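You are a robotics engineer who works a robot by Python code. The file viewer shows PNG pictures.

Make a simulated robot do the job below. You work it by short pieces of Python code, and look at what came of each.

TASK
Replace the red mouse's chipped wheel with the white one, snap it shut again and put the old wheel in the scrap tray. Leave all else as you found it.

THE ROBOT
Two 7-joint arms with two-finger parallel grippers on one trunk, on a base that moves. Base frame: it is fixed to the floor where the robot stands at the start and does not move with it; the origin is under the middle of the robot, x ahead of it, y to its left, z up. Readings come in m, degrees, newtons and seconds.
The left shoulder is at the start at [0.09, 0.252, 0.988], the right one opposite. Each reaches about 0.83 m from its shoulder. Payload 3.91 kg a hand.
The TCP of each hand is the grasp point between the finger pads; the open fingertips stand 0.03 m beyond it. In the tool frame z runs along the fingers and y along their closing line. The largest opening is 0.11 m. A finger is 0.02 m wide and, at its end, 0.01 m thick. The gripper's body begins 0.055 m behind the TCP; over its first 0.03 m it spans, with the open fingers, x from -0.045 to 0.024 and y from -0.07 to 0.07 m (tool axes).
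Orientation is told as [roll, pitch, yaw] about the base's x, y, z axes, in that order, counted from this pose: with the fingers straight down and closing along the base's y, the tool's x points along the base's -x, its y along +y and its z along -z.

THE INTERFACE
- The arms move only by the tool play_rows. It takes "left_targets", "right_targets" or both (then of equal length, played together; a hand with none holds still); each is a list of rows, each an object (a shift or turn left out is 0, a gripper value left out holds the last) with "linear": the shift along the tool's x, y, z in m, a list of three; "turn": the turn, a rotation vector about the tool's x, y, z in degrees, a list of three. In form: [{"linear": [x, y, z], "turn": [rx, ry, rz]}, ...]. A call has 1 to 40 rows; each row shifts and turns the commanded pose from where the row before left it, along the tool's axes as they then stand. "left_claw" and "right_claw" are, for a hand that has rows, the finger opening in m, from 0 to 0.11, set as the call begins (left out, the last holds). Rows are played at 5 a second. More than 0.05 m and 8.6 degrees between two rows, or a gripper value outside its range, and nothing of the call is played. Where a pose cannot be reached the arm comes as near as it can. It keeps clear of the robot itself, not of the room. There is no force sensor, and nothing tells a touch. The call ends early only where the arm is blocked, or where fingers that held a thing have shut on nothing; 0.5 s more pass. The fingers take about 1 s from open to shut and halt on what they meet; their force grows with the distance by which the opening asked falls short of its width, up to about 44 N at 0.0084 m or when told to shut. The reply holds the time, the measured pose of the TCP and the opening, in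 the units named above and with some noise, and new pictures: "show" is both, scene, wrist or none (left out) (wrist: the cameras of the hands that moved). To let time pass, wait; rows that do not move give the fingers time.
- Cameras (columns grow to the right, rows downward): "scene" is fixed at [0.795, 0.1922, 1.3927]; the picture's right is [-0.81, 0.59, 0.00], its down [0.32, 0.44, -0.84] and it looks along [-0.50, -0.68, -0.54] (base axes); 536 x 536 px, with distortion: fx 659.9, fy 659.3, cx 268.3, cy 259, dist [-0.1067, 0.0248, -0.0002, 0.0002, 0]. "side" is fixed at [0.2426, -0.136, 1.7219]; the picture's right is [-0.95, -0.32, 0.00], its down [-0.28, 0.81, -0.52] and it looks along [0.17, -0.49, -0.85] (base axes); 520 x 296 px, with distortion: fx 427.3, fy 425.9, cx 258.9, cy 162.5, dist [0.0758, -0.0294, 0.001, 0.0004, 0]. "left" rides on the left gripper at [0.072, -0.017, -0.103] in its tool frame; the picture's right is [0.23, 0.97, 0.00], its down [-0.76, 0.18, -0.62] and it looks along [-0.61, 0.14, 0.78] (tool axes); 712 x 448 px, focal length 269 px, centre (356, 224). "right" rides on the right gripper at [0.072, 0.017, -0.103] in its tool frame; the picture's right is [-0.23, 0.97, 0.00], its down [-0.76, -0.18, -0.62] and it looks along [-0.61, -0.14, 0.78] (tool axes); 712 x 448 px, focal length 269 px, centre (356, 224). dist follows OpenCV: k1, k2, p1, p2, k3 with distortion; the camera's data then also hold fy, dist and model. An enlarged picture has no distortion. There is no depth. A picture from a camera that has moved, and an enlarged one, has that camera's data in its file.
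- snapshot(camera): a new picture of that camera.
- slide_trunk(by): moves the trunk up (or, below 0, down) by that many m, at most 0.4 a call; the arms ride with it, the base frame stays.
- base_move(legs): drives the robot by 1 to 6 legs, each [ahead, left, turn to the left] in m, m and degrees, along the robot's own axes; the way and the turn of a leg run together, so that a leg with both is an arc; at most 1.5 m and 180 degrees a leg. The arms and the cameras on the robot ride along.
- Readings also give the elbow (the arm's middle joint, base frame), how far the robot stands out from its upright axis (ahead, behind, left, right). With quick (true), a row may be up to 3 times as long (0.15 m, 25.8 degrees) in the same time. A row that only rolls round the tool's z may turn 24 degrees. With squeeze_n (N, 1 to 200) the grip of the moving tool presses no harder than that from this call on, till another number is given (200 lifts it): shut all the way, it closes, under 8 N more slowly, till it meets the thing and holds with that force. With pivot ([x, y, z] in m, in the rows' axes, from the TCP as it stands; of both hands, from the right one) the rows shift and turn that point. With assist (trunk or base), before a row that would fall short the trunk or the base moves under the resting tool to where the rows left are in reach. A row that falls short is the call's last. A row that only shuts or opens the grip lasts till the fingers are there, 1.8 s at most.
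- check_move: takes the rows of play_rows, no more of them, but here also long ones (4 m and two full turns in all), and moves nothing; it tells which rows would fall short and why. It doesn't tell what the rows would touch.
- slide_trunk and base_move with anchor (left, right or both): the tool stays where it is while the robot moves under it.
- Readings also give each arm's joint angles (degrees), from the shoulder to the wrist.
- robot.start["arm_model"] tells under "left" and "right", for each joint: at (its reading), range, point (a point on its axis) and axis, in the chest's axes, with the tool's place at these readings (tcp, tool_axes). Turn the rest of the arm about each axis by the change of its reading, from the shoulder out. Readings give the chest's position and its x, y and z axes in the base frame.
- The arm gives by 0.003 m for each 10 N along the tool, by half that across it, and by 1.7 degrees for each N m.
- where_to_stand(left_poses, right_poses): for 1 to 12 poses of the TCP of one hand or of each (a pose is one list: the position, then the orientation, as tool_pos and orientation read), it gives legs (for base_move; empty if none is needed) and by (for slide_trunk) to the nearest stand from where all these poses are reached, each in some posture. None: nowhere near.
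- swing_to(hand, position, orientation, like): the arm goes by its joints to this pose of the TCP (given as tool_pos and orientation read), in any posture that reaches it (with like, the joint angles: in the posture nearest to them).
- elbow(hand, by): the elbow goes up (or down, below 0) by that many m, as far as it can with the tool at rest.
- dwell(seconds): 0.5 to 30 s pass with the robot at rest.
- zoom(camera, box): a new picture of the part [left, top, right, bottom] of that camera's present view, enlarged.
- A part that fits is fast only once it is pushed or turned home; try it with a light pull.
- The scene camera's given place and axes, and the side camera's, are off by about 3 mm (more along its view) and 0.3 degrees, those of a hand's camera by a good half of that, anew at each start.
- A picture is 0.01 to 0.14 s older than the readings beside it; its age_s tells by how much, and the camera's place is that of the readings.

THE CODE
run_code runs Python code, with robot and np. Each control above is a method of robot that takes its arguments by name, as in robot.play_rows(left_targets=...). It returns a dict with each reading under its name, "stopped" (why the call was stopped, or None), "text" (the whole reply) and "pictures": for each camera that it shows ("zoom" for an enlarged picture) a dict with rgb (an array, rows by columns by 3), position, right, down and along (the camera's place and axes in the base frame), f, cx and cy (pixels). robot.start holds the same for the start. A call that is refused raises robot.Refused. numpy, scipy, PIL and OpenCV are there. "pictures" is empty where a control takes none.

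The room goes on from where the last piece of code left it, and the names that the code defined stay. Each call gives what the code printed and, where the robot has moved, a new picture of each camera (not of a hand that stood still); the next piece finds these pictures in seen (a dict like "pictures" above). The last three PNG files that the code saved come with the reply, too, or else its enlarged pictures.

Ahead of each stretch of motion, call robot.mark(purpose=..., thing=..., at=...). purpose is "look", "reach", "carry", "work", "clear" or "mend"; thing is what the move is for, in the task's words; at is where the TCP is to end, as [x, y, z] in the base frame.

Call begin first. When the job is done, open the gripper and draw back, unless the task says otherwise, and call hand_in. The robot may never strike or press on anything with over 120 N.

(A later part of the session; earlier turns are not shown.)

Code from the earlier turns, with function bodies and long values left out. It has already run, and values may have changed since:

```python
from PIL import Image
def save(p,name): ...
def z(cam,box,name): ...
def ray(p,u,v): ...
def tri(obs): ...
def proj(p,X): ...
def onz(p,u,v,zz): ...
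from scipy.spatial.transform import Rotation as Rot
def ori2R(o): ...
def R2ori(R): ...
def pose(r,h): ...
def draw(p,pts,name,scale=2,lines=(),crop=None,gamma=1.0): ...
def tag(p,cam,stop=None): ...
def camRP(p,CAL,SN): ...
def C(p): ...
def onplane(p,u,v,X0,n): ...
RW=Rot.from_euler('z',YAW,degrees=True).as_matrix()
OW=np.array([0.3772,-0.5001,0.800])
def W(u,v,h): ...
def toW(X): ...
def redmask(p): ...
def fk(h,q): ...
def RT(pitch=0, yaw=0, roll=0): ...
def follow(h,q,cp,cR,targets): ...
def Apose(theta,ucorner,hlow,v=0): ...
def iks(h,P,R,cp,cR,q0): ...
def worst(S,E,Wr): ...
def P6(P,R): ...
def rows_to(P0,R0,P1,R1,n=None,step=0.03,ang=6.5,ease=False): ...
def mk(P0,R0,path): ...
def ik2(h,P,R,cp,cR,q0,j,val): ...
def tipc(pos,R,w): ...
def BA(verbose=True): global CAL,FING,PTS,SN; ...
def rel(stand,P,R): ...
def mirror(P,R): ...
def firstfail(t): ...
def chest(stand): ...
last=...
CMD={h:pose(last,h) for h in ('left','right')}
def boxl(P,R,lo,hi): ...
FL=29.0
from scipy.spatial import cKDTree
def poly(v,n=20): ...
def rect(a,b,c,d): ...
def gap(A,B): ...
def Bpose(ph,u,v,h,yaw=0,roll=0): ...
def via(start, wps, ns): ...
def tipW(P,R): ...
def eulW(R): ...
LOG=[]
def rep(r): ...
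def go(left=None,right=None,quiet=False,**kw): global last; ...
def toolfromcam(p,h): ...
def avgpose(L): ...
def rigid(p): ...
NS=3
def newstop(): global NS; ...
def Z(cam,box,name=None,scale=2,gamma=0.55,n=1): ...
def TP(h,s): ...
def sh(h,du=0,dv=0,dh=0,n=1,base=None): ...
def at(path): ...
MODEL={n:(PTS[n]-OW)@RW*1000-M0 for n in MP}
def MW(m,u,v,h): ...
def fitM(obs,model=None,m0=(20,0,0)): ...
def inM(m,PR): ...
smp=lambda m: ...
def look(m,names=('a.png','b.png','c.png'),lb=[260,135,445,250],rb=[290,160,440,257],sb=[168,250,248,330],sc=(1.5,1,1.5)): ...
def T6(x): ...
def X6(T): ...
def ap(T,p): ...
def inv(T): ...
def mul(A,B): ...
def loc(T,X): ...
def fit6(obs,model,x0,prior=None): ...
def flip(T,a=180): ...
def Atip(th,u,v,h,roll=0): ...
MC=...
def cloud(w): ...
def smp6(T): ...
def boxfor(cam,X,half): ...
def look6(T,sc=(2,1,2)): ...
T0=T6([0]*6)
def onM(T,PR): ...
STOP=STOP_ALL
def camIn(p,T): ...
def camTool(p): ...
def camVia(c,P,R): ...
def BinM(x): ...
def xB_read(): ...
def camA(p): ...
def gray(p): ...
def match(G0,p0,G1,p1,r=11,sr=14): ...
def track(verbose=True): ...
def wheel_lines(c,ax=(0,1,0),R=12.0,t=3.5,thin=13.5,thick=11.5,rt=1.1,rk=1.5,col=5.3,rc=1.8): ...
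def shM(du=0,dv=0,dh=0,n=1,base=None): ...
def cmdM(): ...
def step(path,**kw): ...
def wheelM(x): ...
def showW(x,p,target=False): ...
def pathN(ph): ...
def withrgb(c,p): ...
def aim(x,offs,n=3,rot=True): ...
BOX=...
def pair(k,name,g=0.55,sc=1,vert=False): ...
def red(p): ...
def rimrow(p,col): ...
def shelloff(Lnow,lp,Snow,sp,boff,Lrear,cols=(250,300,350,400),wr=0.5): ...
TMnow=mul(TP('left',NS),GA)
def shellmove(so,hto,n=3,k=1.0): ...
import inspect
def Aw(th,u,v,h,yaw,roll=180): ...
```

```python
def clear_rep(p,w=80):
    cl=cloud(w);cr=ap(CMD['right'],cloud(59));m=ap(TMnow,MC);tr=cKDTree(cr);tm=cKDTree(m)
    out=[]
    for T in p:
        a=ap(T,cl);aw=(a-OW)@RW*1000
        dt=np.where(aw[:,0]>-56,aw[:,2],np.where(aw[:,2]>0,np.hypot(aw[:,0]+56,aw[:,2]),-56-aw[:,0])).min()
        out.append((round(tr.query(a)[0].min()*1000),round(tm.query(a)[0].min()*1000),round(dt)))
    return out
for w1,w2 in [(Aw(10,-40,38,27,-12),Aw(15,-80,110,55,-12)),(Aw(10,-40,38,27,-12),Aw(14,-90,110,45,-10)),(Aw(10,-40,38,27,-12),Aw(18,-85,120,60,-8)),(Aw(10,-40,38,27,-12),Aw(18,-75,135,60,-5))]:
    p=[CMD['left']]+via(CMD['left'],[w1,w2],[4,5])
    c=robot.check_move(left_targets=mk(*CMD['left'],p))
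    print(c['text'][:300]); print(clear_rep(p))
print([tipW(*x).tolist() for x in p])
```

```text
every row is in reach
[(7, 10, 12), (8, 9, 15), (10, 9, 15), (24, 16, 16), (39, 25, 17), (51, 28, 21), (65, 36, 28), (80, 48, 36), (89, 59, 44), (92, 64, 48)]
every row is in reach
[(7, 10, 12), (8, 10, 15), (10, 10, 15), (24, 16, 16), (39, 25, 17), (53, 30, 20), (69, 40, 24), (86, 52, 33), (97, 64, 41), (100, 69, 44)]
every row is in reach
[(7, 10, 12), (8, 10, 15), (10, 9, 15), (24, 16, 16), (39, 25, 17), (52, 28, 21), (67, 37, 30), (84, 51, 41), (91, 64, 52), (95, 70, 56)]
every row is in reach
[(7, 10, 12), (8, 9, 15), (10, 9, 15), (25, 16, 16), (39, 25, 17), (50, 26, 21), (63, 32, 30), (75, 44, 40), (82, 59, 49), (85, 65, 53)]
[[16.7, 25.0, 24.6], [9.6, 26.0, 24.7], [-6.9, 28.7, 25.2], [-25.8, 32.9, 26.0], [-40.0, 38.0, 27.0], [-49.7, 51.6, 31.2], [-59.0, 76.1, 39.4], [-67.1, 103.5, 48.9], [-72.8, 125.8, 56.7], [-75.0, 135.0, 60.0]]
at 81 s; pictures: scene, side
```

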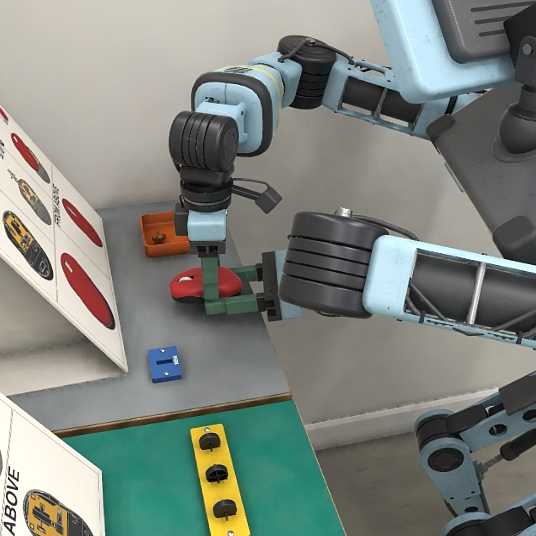

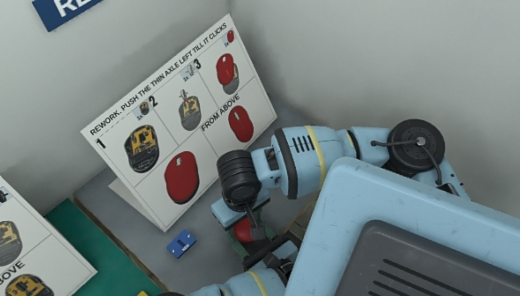

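```python
p=[CMD['left']]+via(CMD['left'],[Aw(10,-40,38,27,-12),Aw(18,-85,130,60,-7)],[4,5])
robot.mark(purpose='clear',thing='red mouse base',at=at(p))
go(p,None,left_claw=0.08)
newstop()
Z('scene',[160,235,260,335],'a.png',1.5,0.6,3)
Z('left',boxfor('left',ap(TMnow,[15,0,17]),75),'b.png',1.5,0.6,3);
```

```text
left tip [-85.4 131.9  58.9] [ -0.2   72.1  172.78] cmd [-85. 130.  60.] [  0.  72. 173.] w 0.0798
right tip [ 9.5 27.2 44.6] [ -0.1    0.2  -11.52] cmd [ 9.  27.6 44.4] [ -0.23   0.28 -11.69] w 0.0587
t 83.3 stopped None R elbow [-187.  -211.2  268. ] chest [0.0361, -0.1607, 0.9988]
at 83 s; pictures: scene, left, side, a.png, b.png
```

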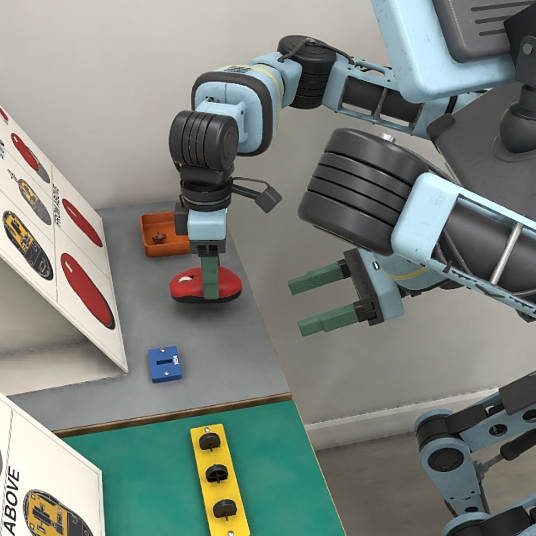

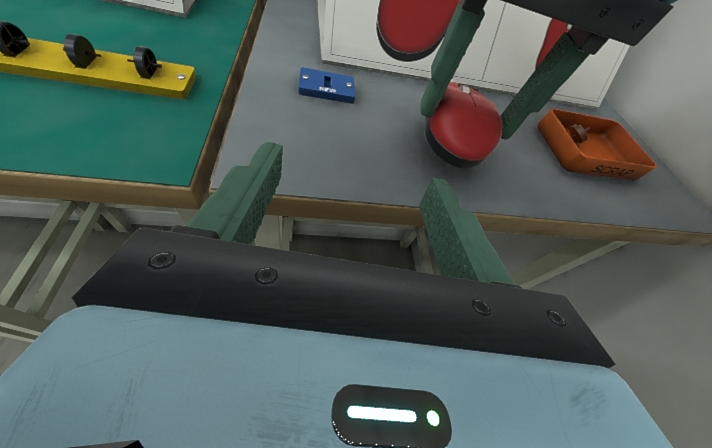

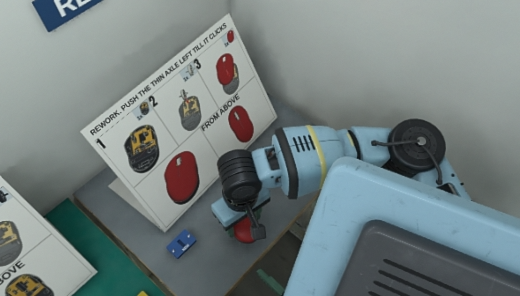

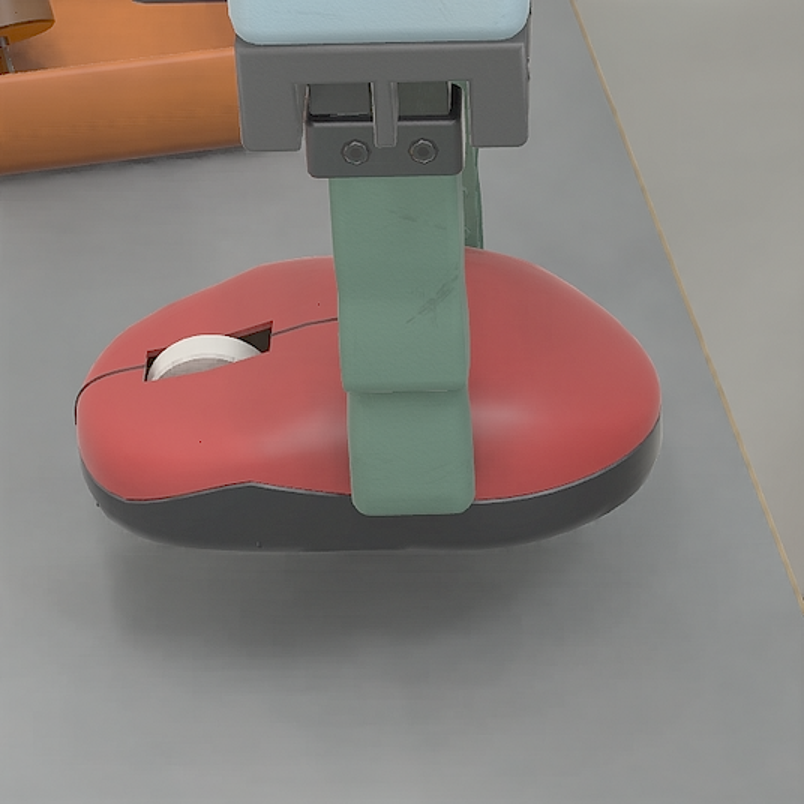

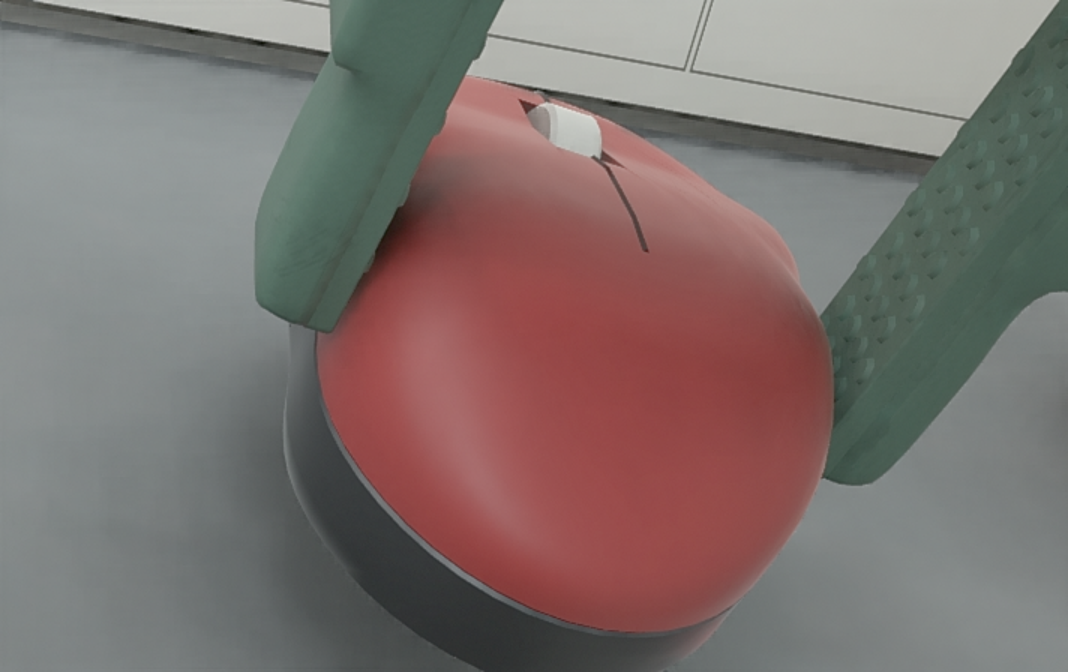

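```python
p=via(CMD['right'],[Bpose(0.1,3.8,1.5,26,-0.3),Bpose(0.1,3.6,0.8,17.7)],[4,3])
robot.mark(purpose='carry',thing='red mouse',at=at(p))
go(None,p)
newstop();print(tipW(*STOP[('right',NS)]),eulW(STOP[('right',NS)][1]))
Z('scene',[160,235,260,335],'a.png',1.5,0.6,3)
Z('left',boxfor('left',W(14,0.8,15),80),'b.png',1.5,0.6,3);
```

```text
left tip [-85.1 131.6  59. ] [ -0.2   72.1  172.78] cmd [-85. 130.  60.] [  0.  72. 173.] w 0.0798
right tip [ 4.5  0.3 19. ] [-0.2   0.   -0.12] cmd [ 3.6  0.8 17.7] [0.  0.1 0. ] w 0.0587
t 84.9 stopped None R elbow [-196.5 -233.4  254.8] chest [0.036, -0.1608, 0.9979]
[ 3.6  0.4 18.4] [-0.11  0.01 -0.12]
at 85 s; pictures: scene, right, side, a.png, b.png
```

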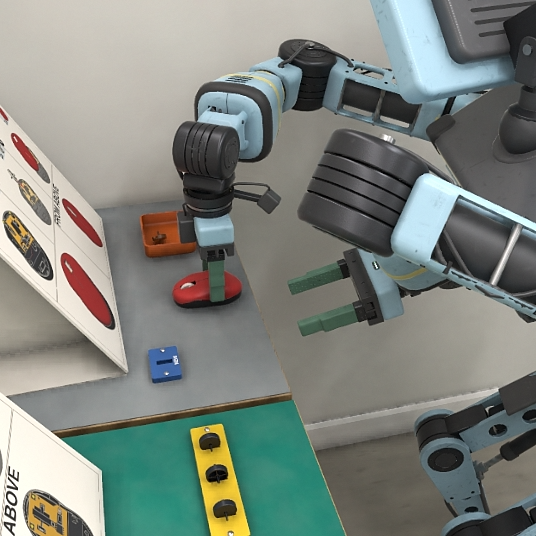

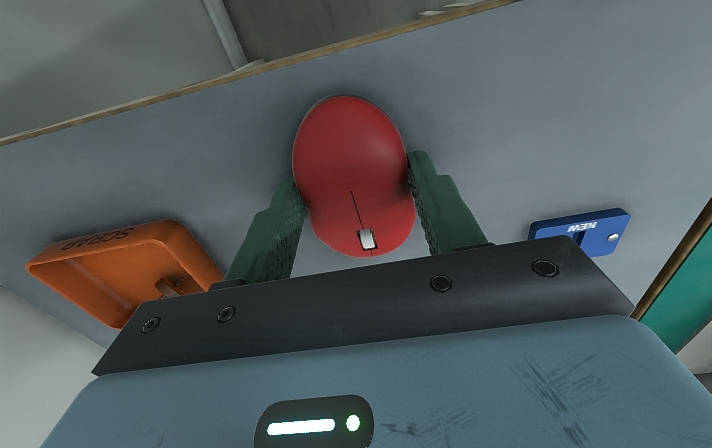

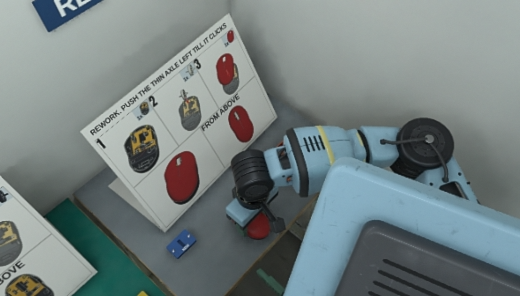

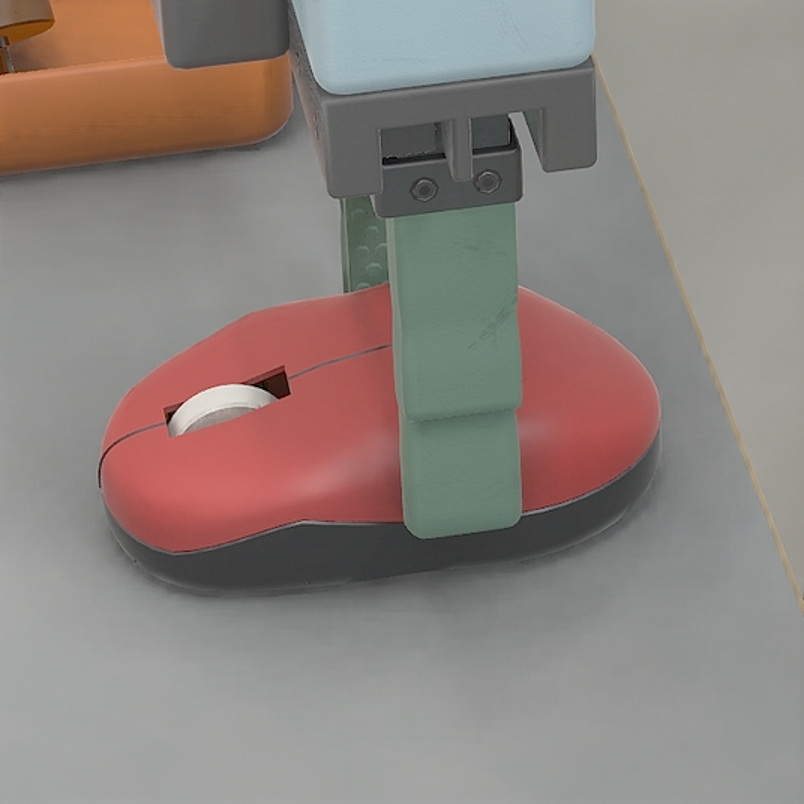

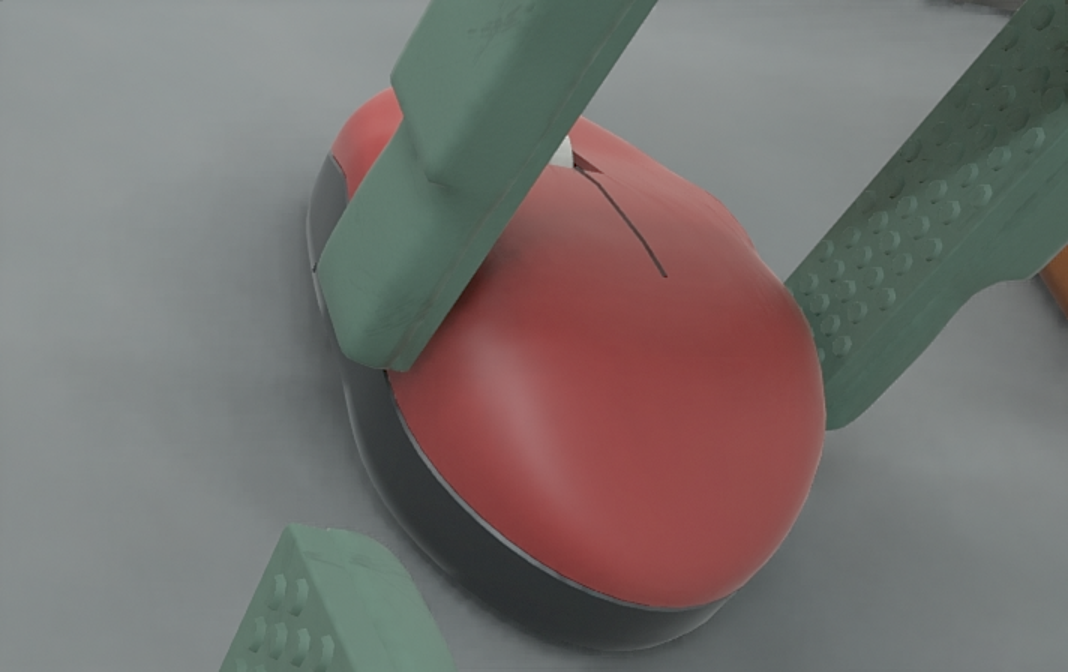

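```python
p=[CMD['right']]*2+via(CMD['right'],[Bpose(0,3.4,1.0,52,0),Bpose(0,0,8,140,-6)],[3,4])
print(min(gap(CMD['left'],x)[0] for x in p))
robot.mark(purpose='clear',thing='red mouse',at=at(p))
go(None,p,right_claw=0.08)
newstop()
Z('scene',[130,200,260,330],'a.png',1.5,0.7,3)
Z('right',boxfor('right',W(14,0.8,15),70),'b.png',1.5,0.6,3)
Z('left',boxfor('left',W(54,-180,10),70),'c.png',1.2,0.6,3);
```

```text
80
left tip [-85.3 131.6  58.9] [ -0.2   72.1  172.78] cmd [-85. 130.  60.] [  0.  72. 173.] w 0.0798
right tip [ -0.9   7.9 139.4] [-0.1  -0.1  -5.72] cmd [  0.   8. 140.] [ 0.  0. -6.] w 0.0799
t 87.7 stopped None R elbow [-204.4 -218.9  314.4] chest [0.0376, -0.1627, 1.0003]
at 88 s; pictures: scene, right, side, a.png, b.png, c.png
```

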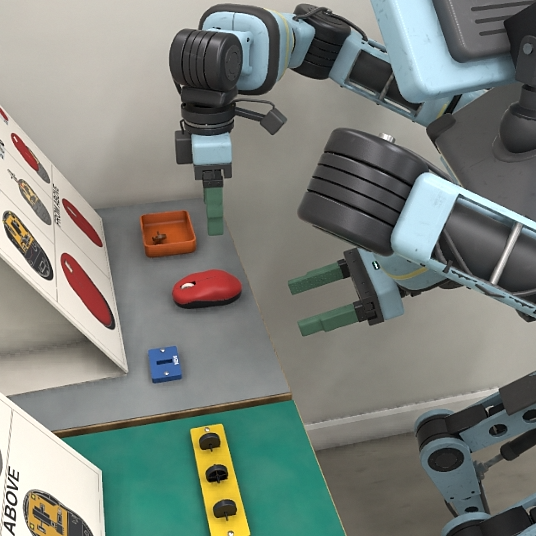

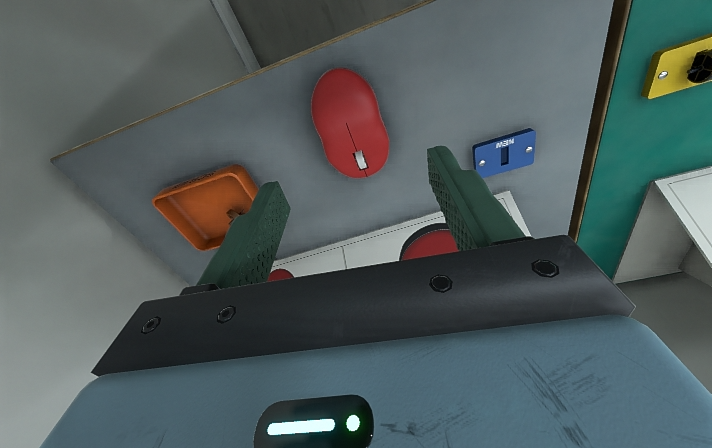

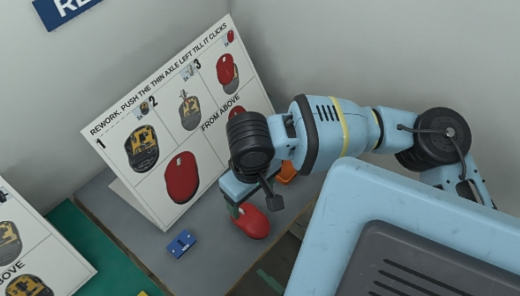

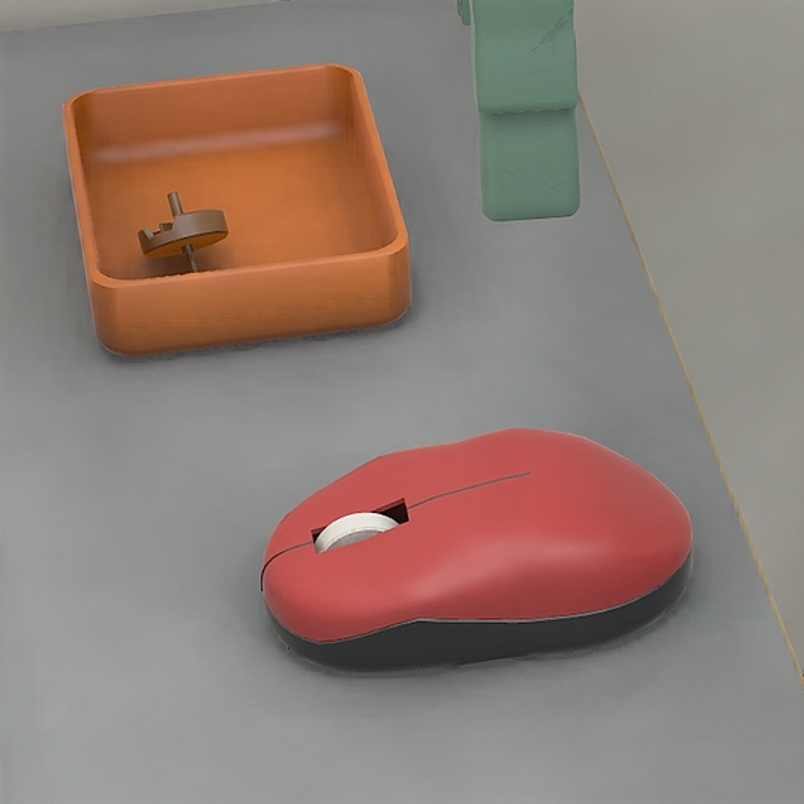

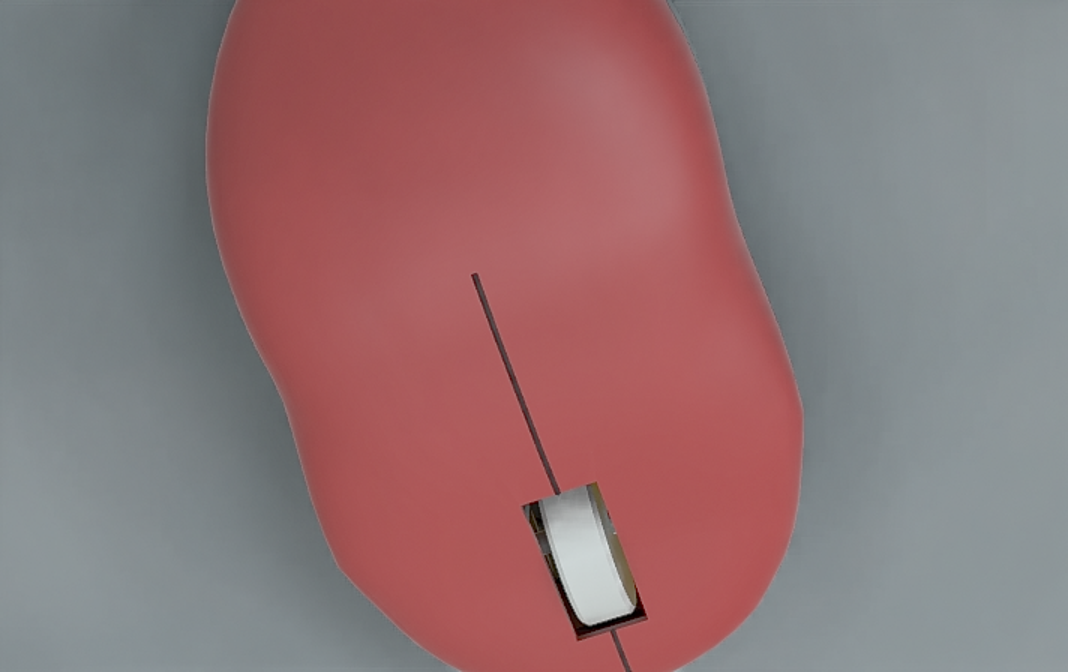

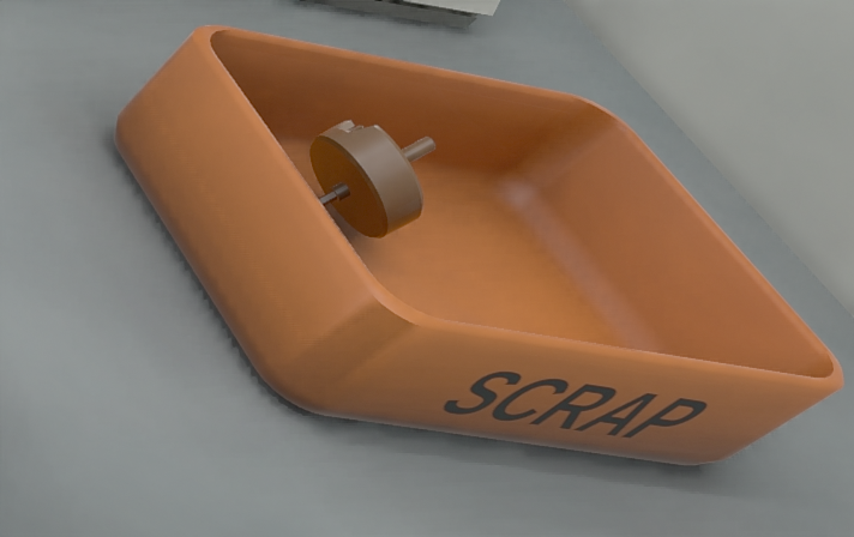

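```python
for cam,name in (('scene','a.png'),('side','b.png')):
    a=robot.start['pictures'][cam]['rgb'];b=robot.snapshot(camera=cam)['pictures'][cam]['rgb']
    if cam=='scene': a=a[90:,:360];b=b[90:,:360]
    else: a=a[:,:340];b=b[:,:340]
    im=Image.fromarray(np.hstack([a,b]).astype(np.uint8));im.resize((im.width*2,im.height*2),Image.BICUBIC).save(name)
```

```text
at 88 s; pictures: a.png, b.png
```

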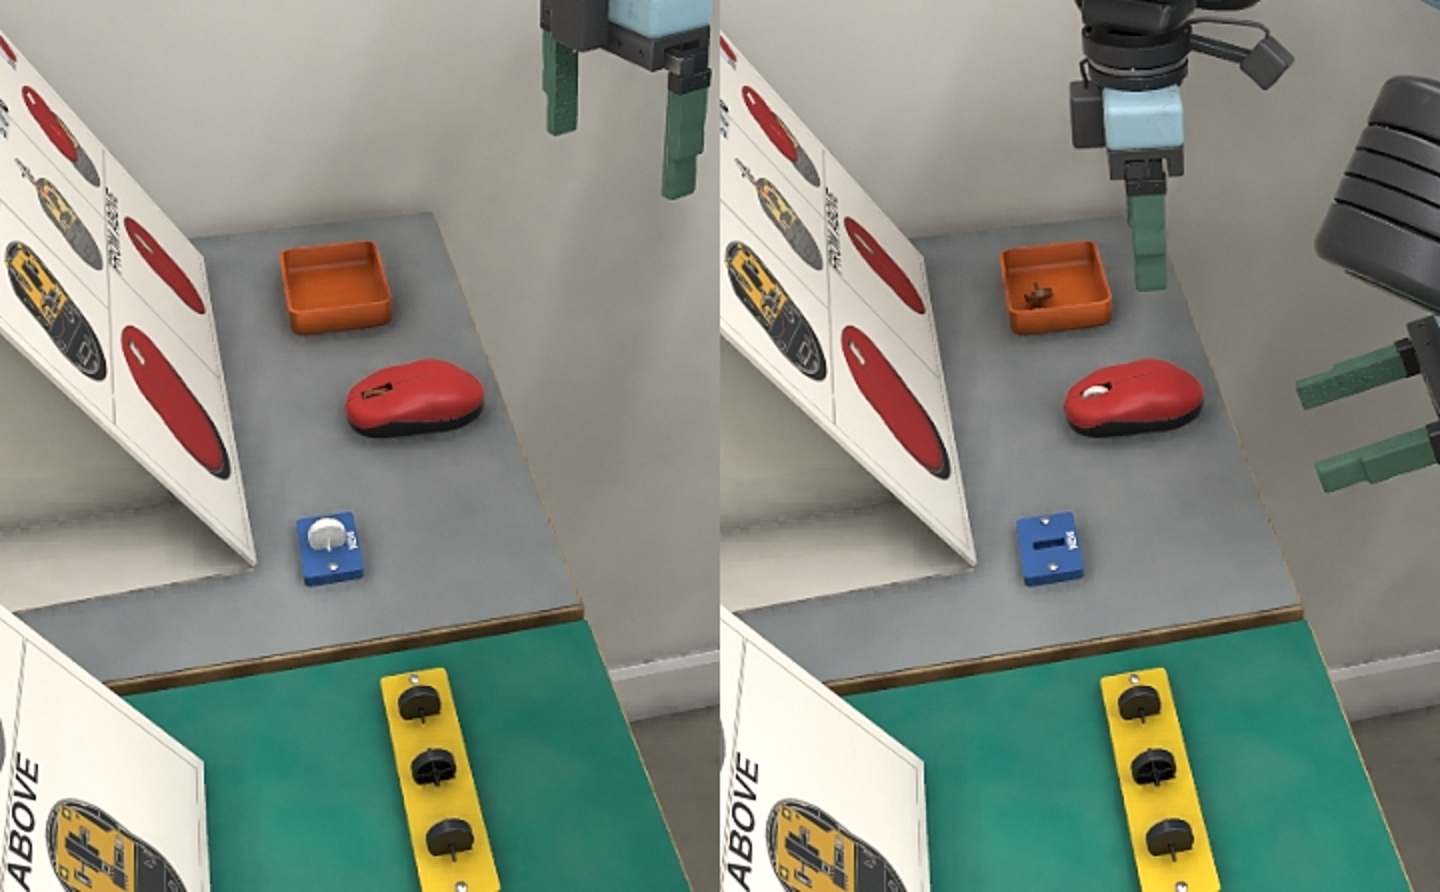

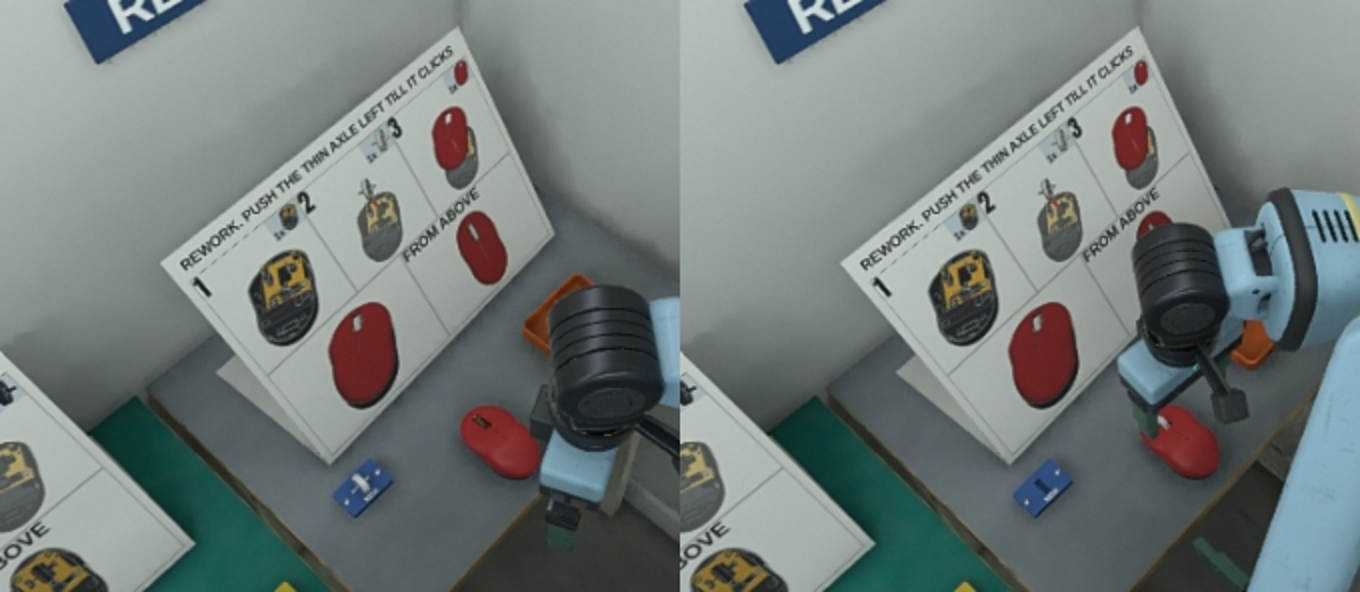

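Request:
hand_in()

```text
Handed in.
```

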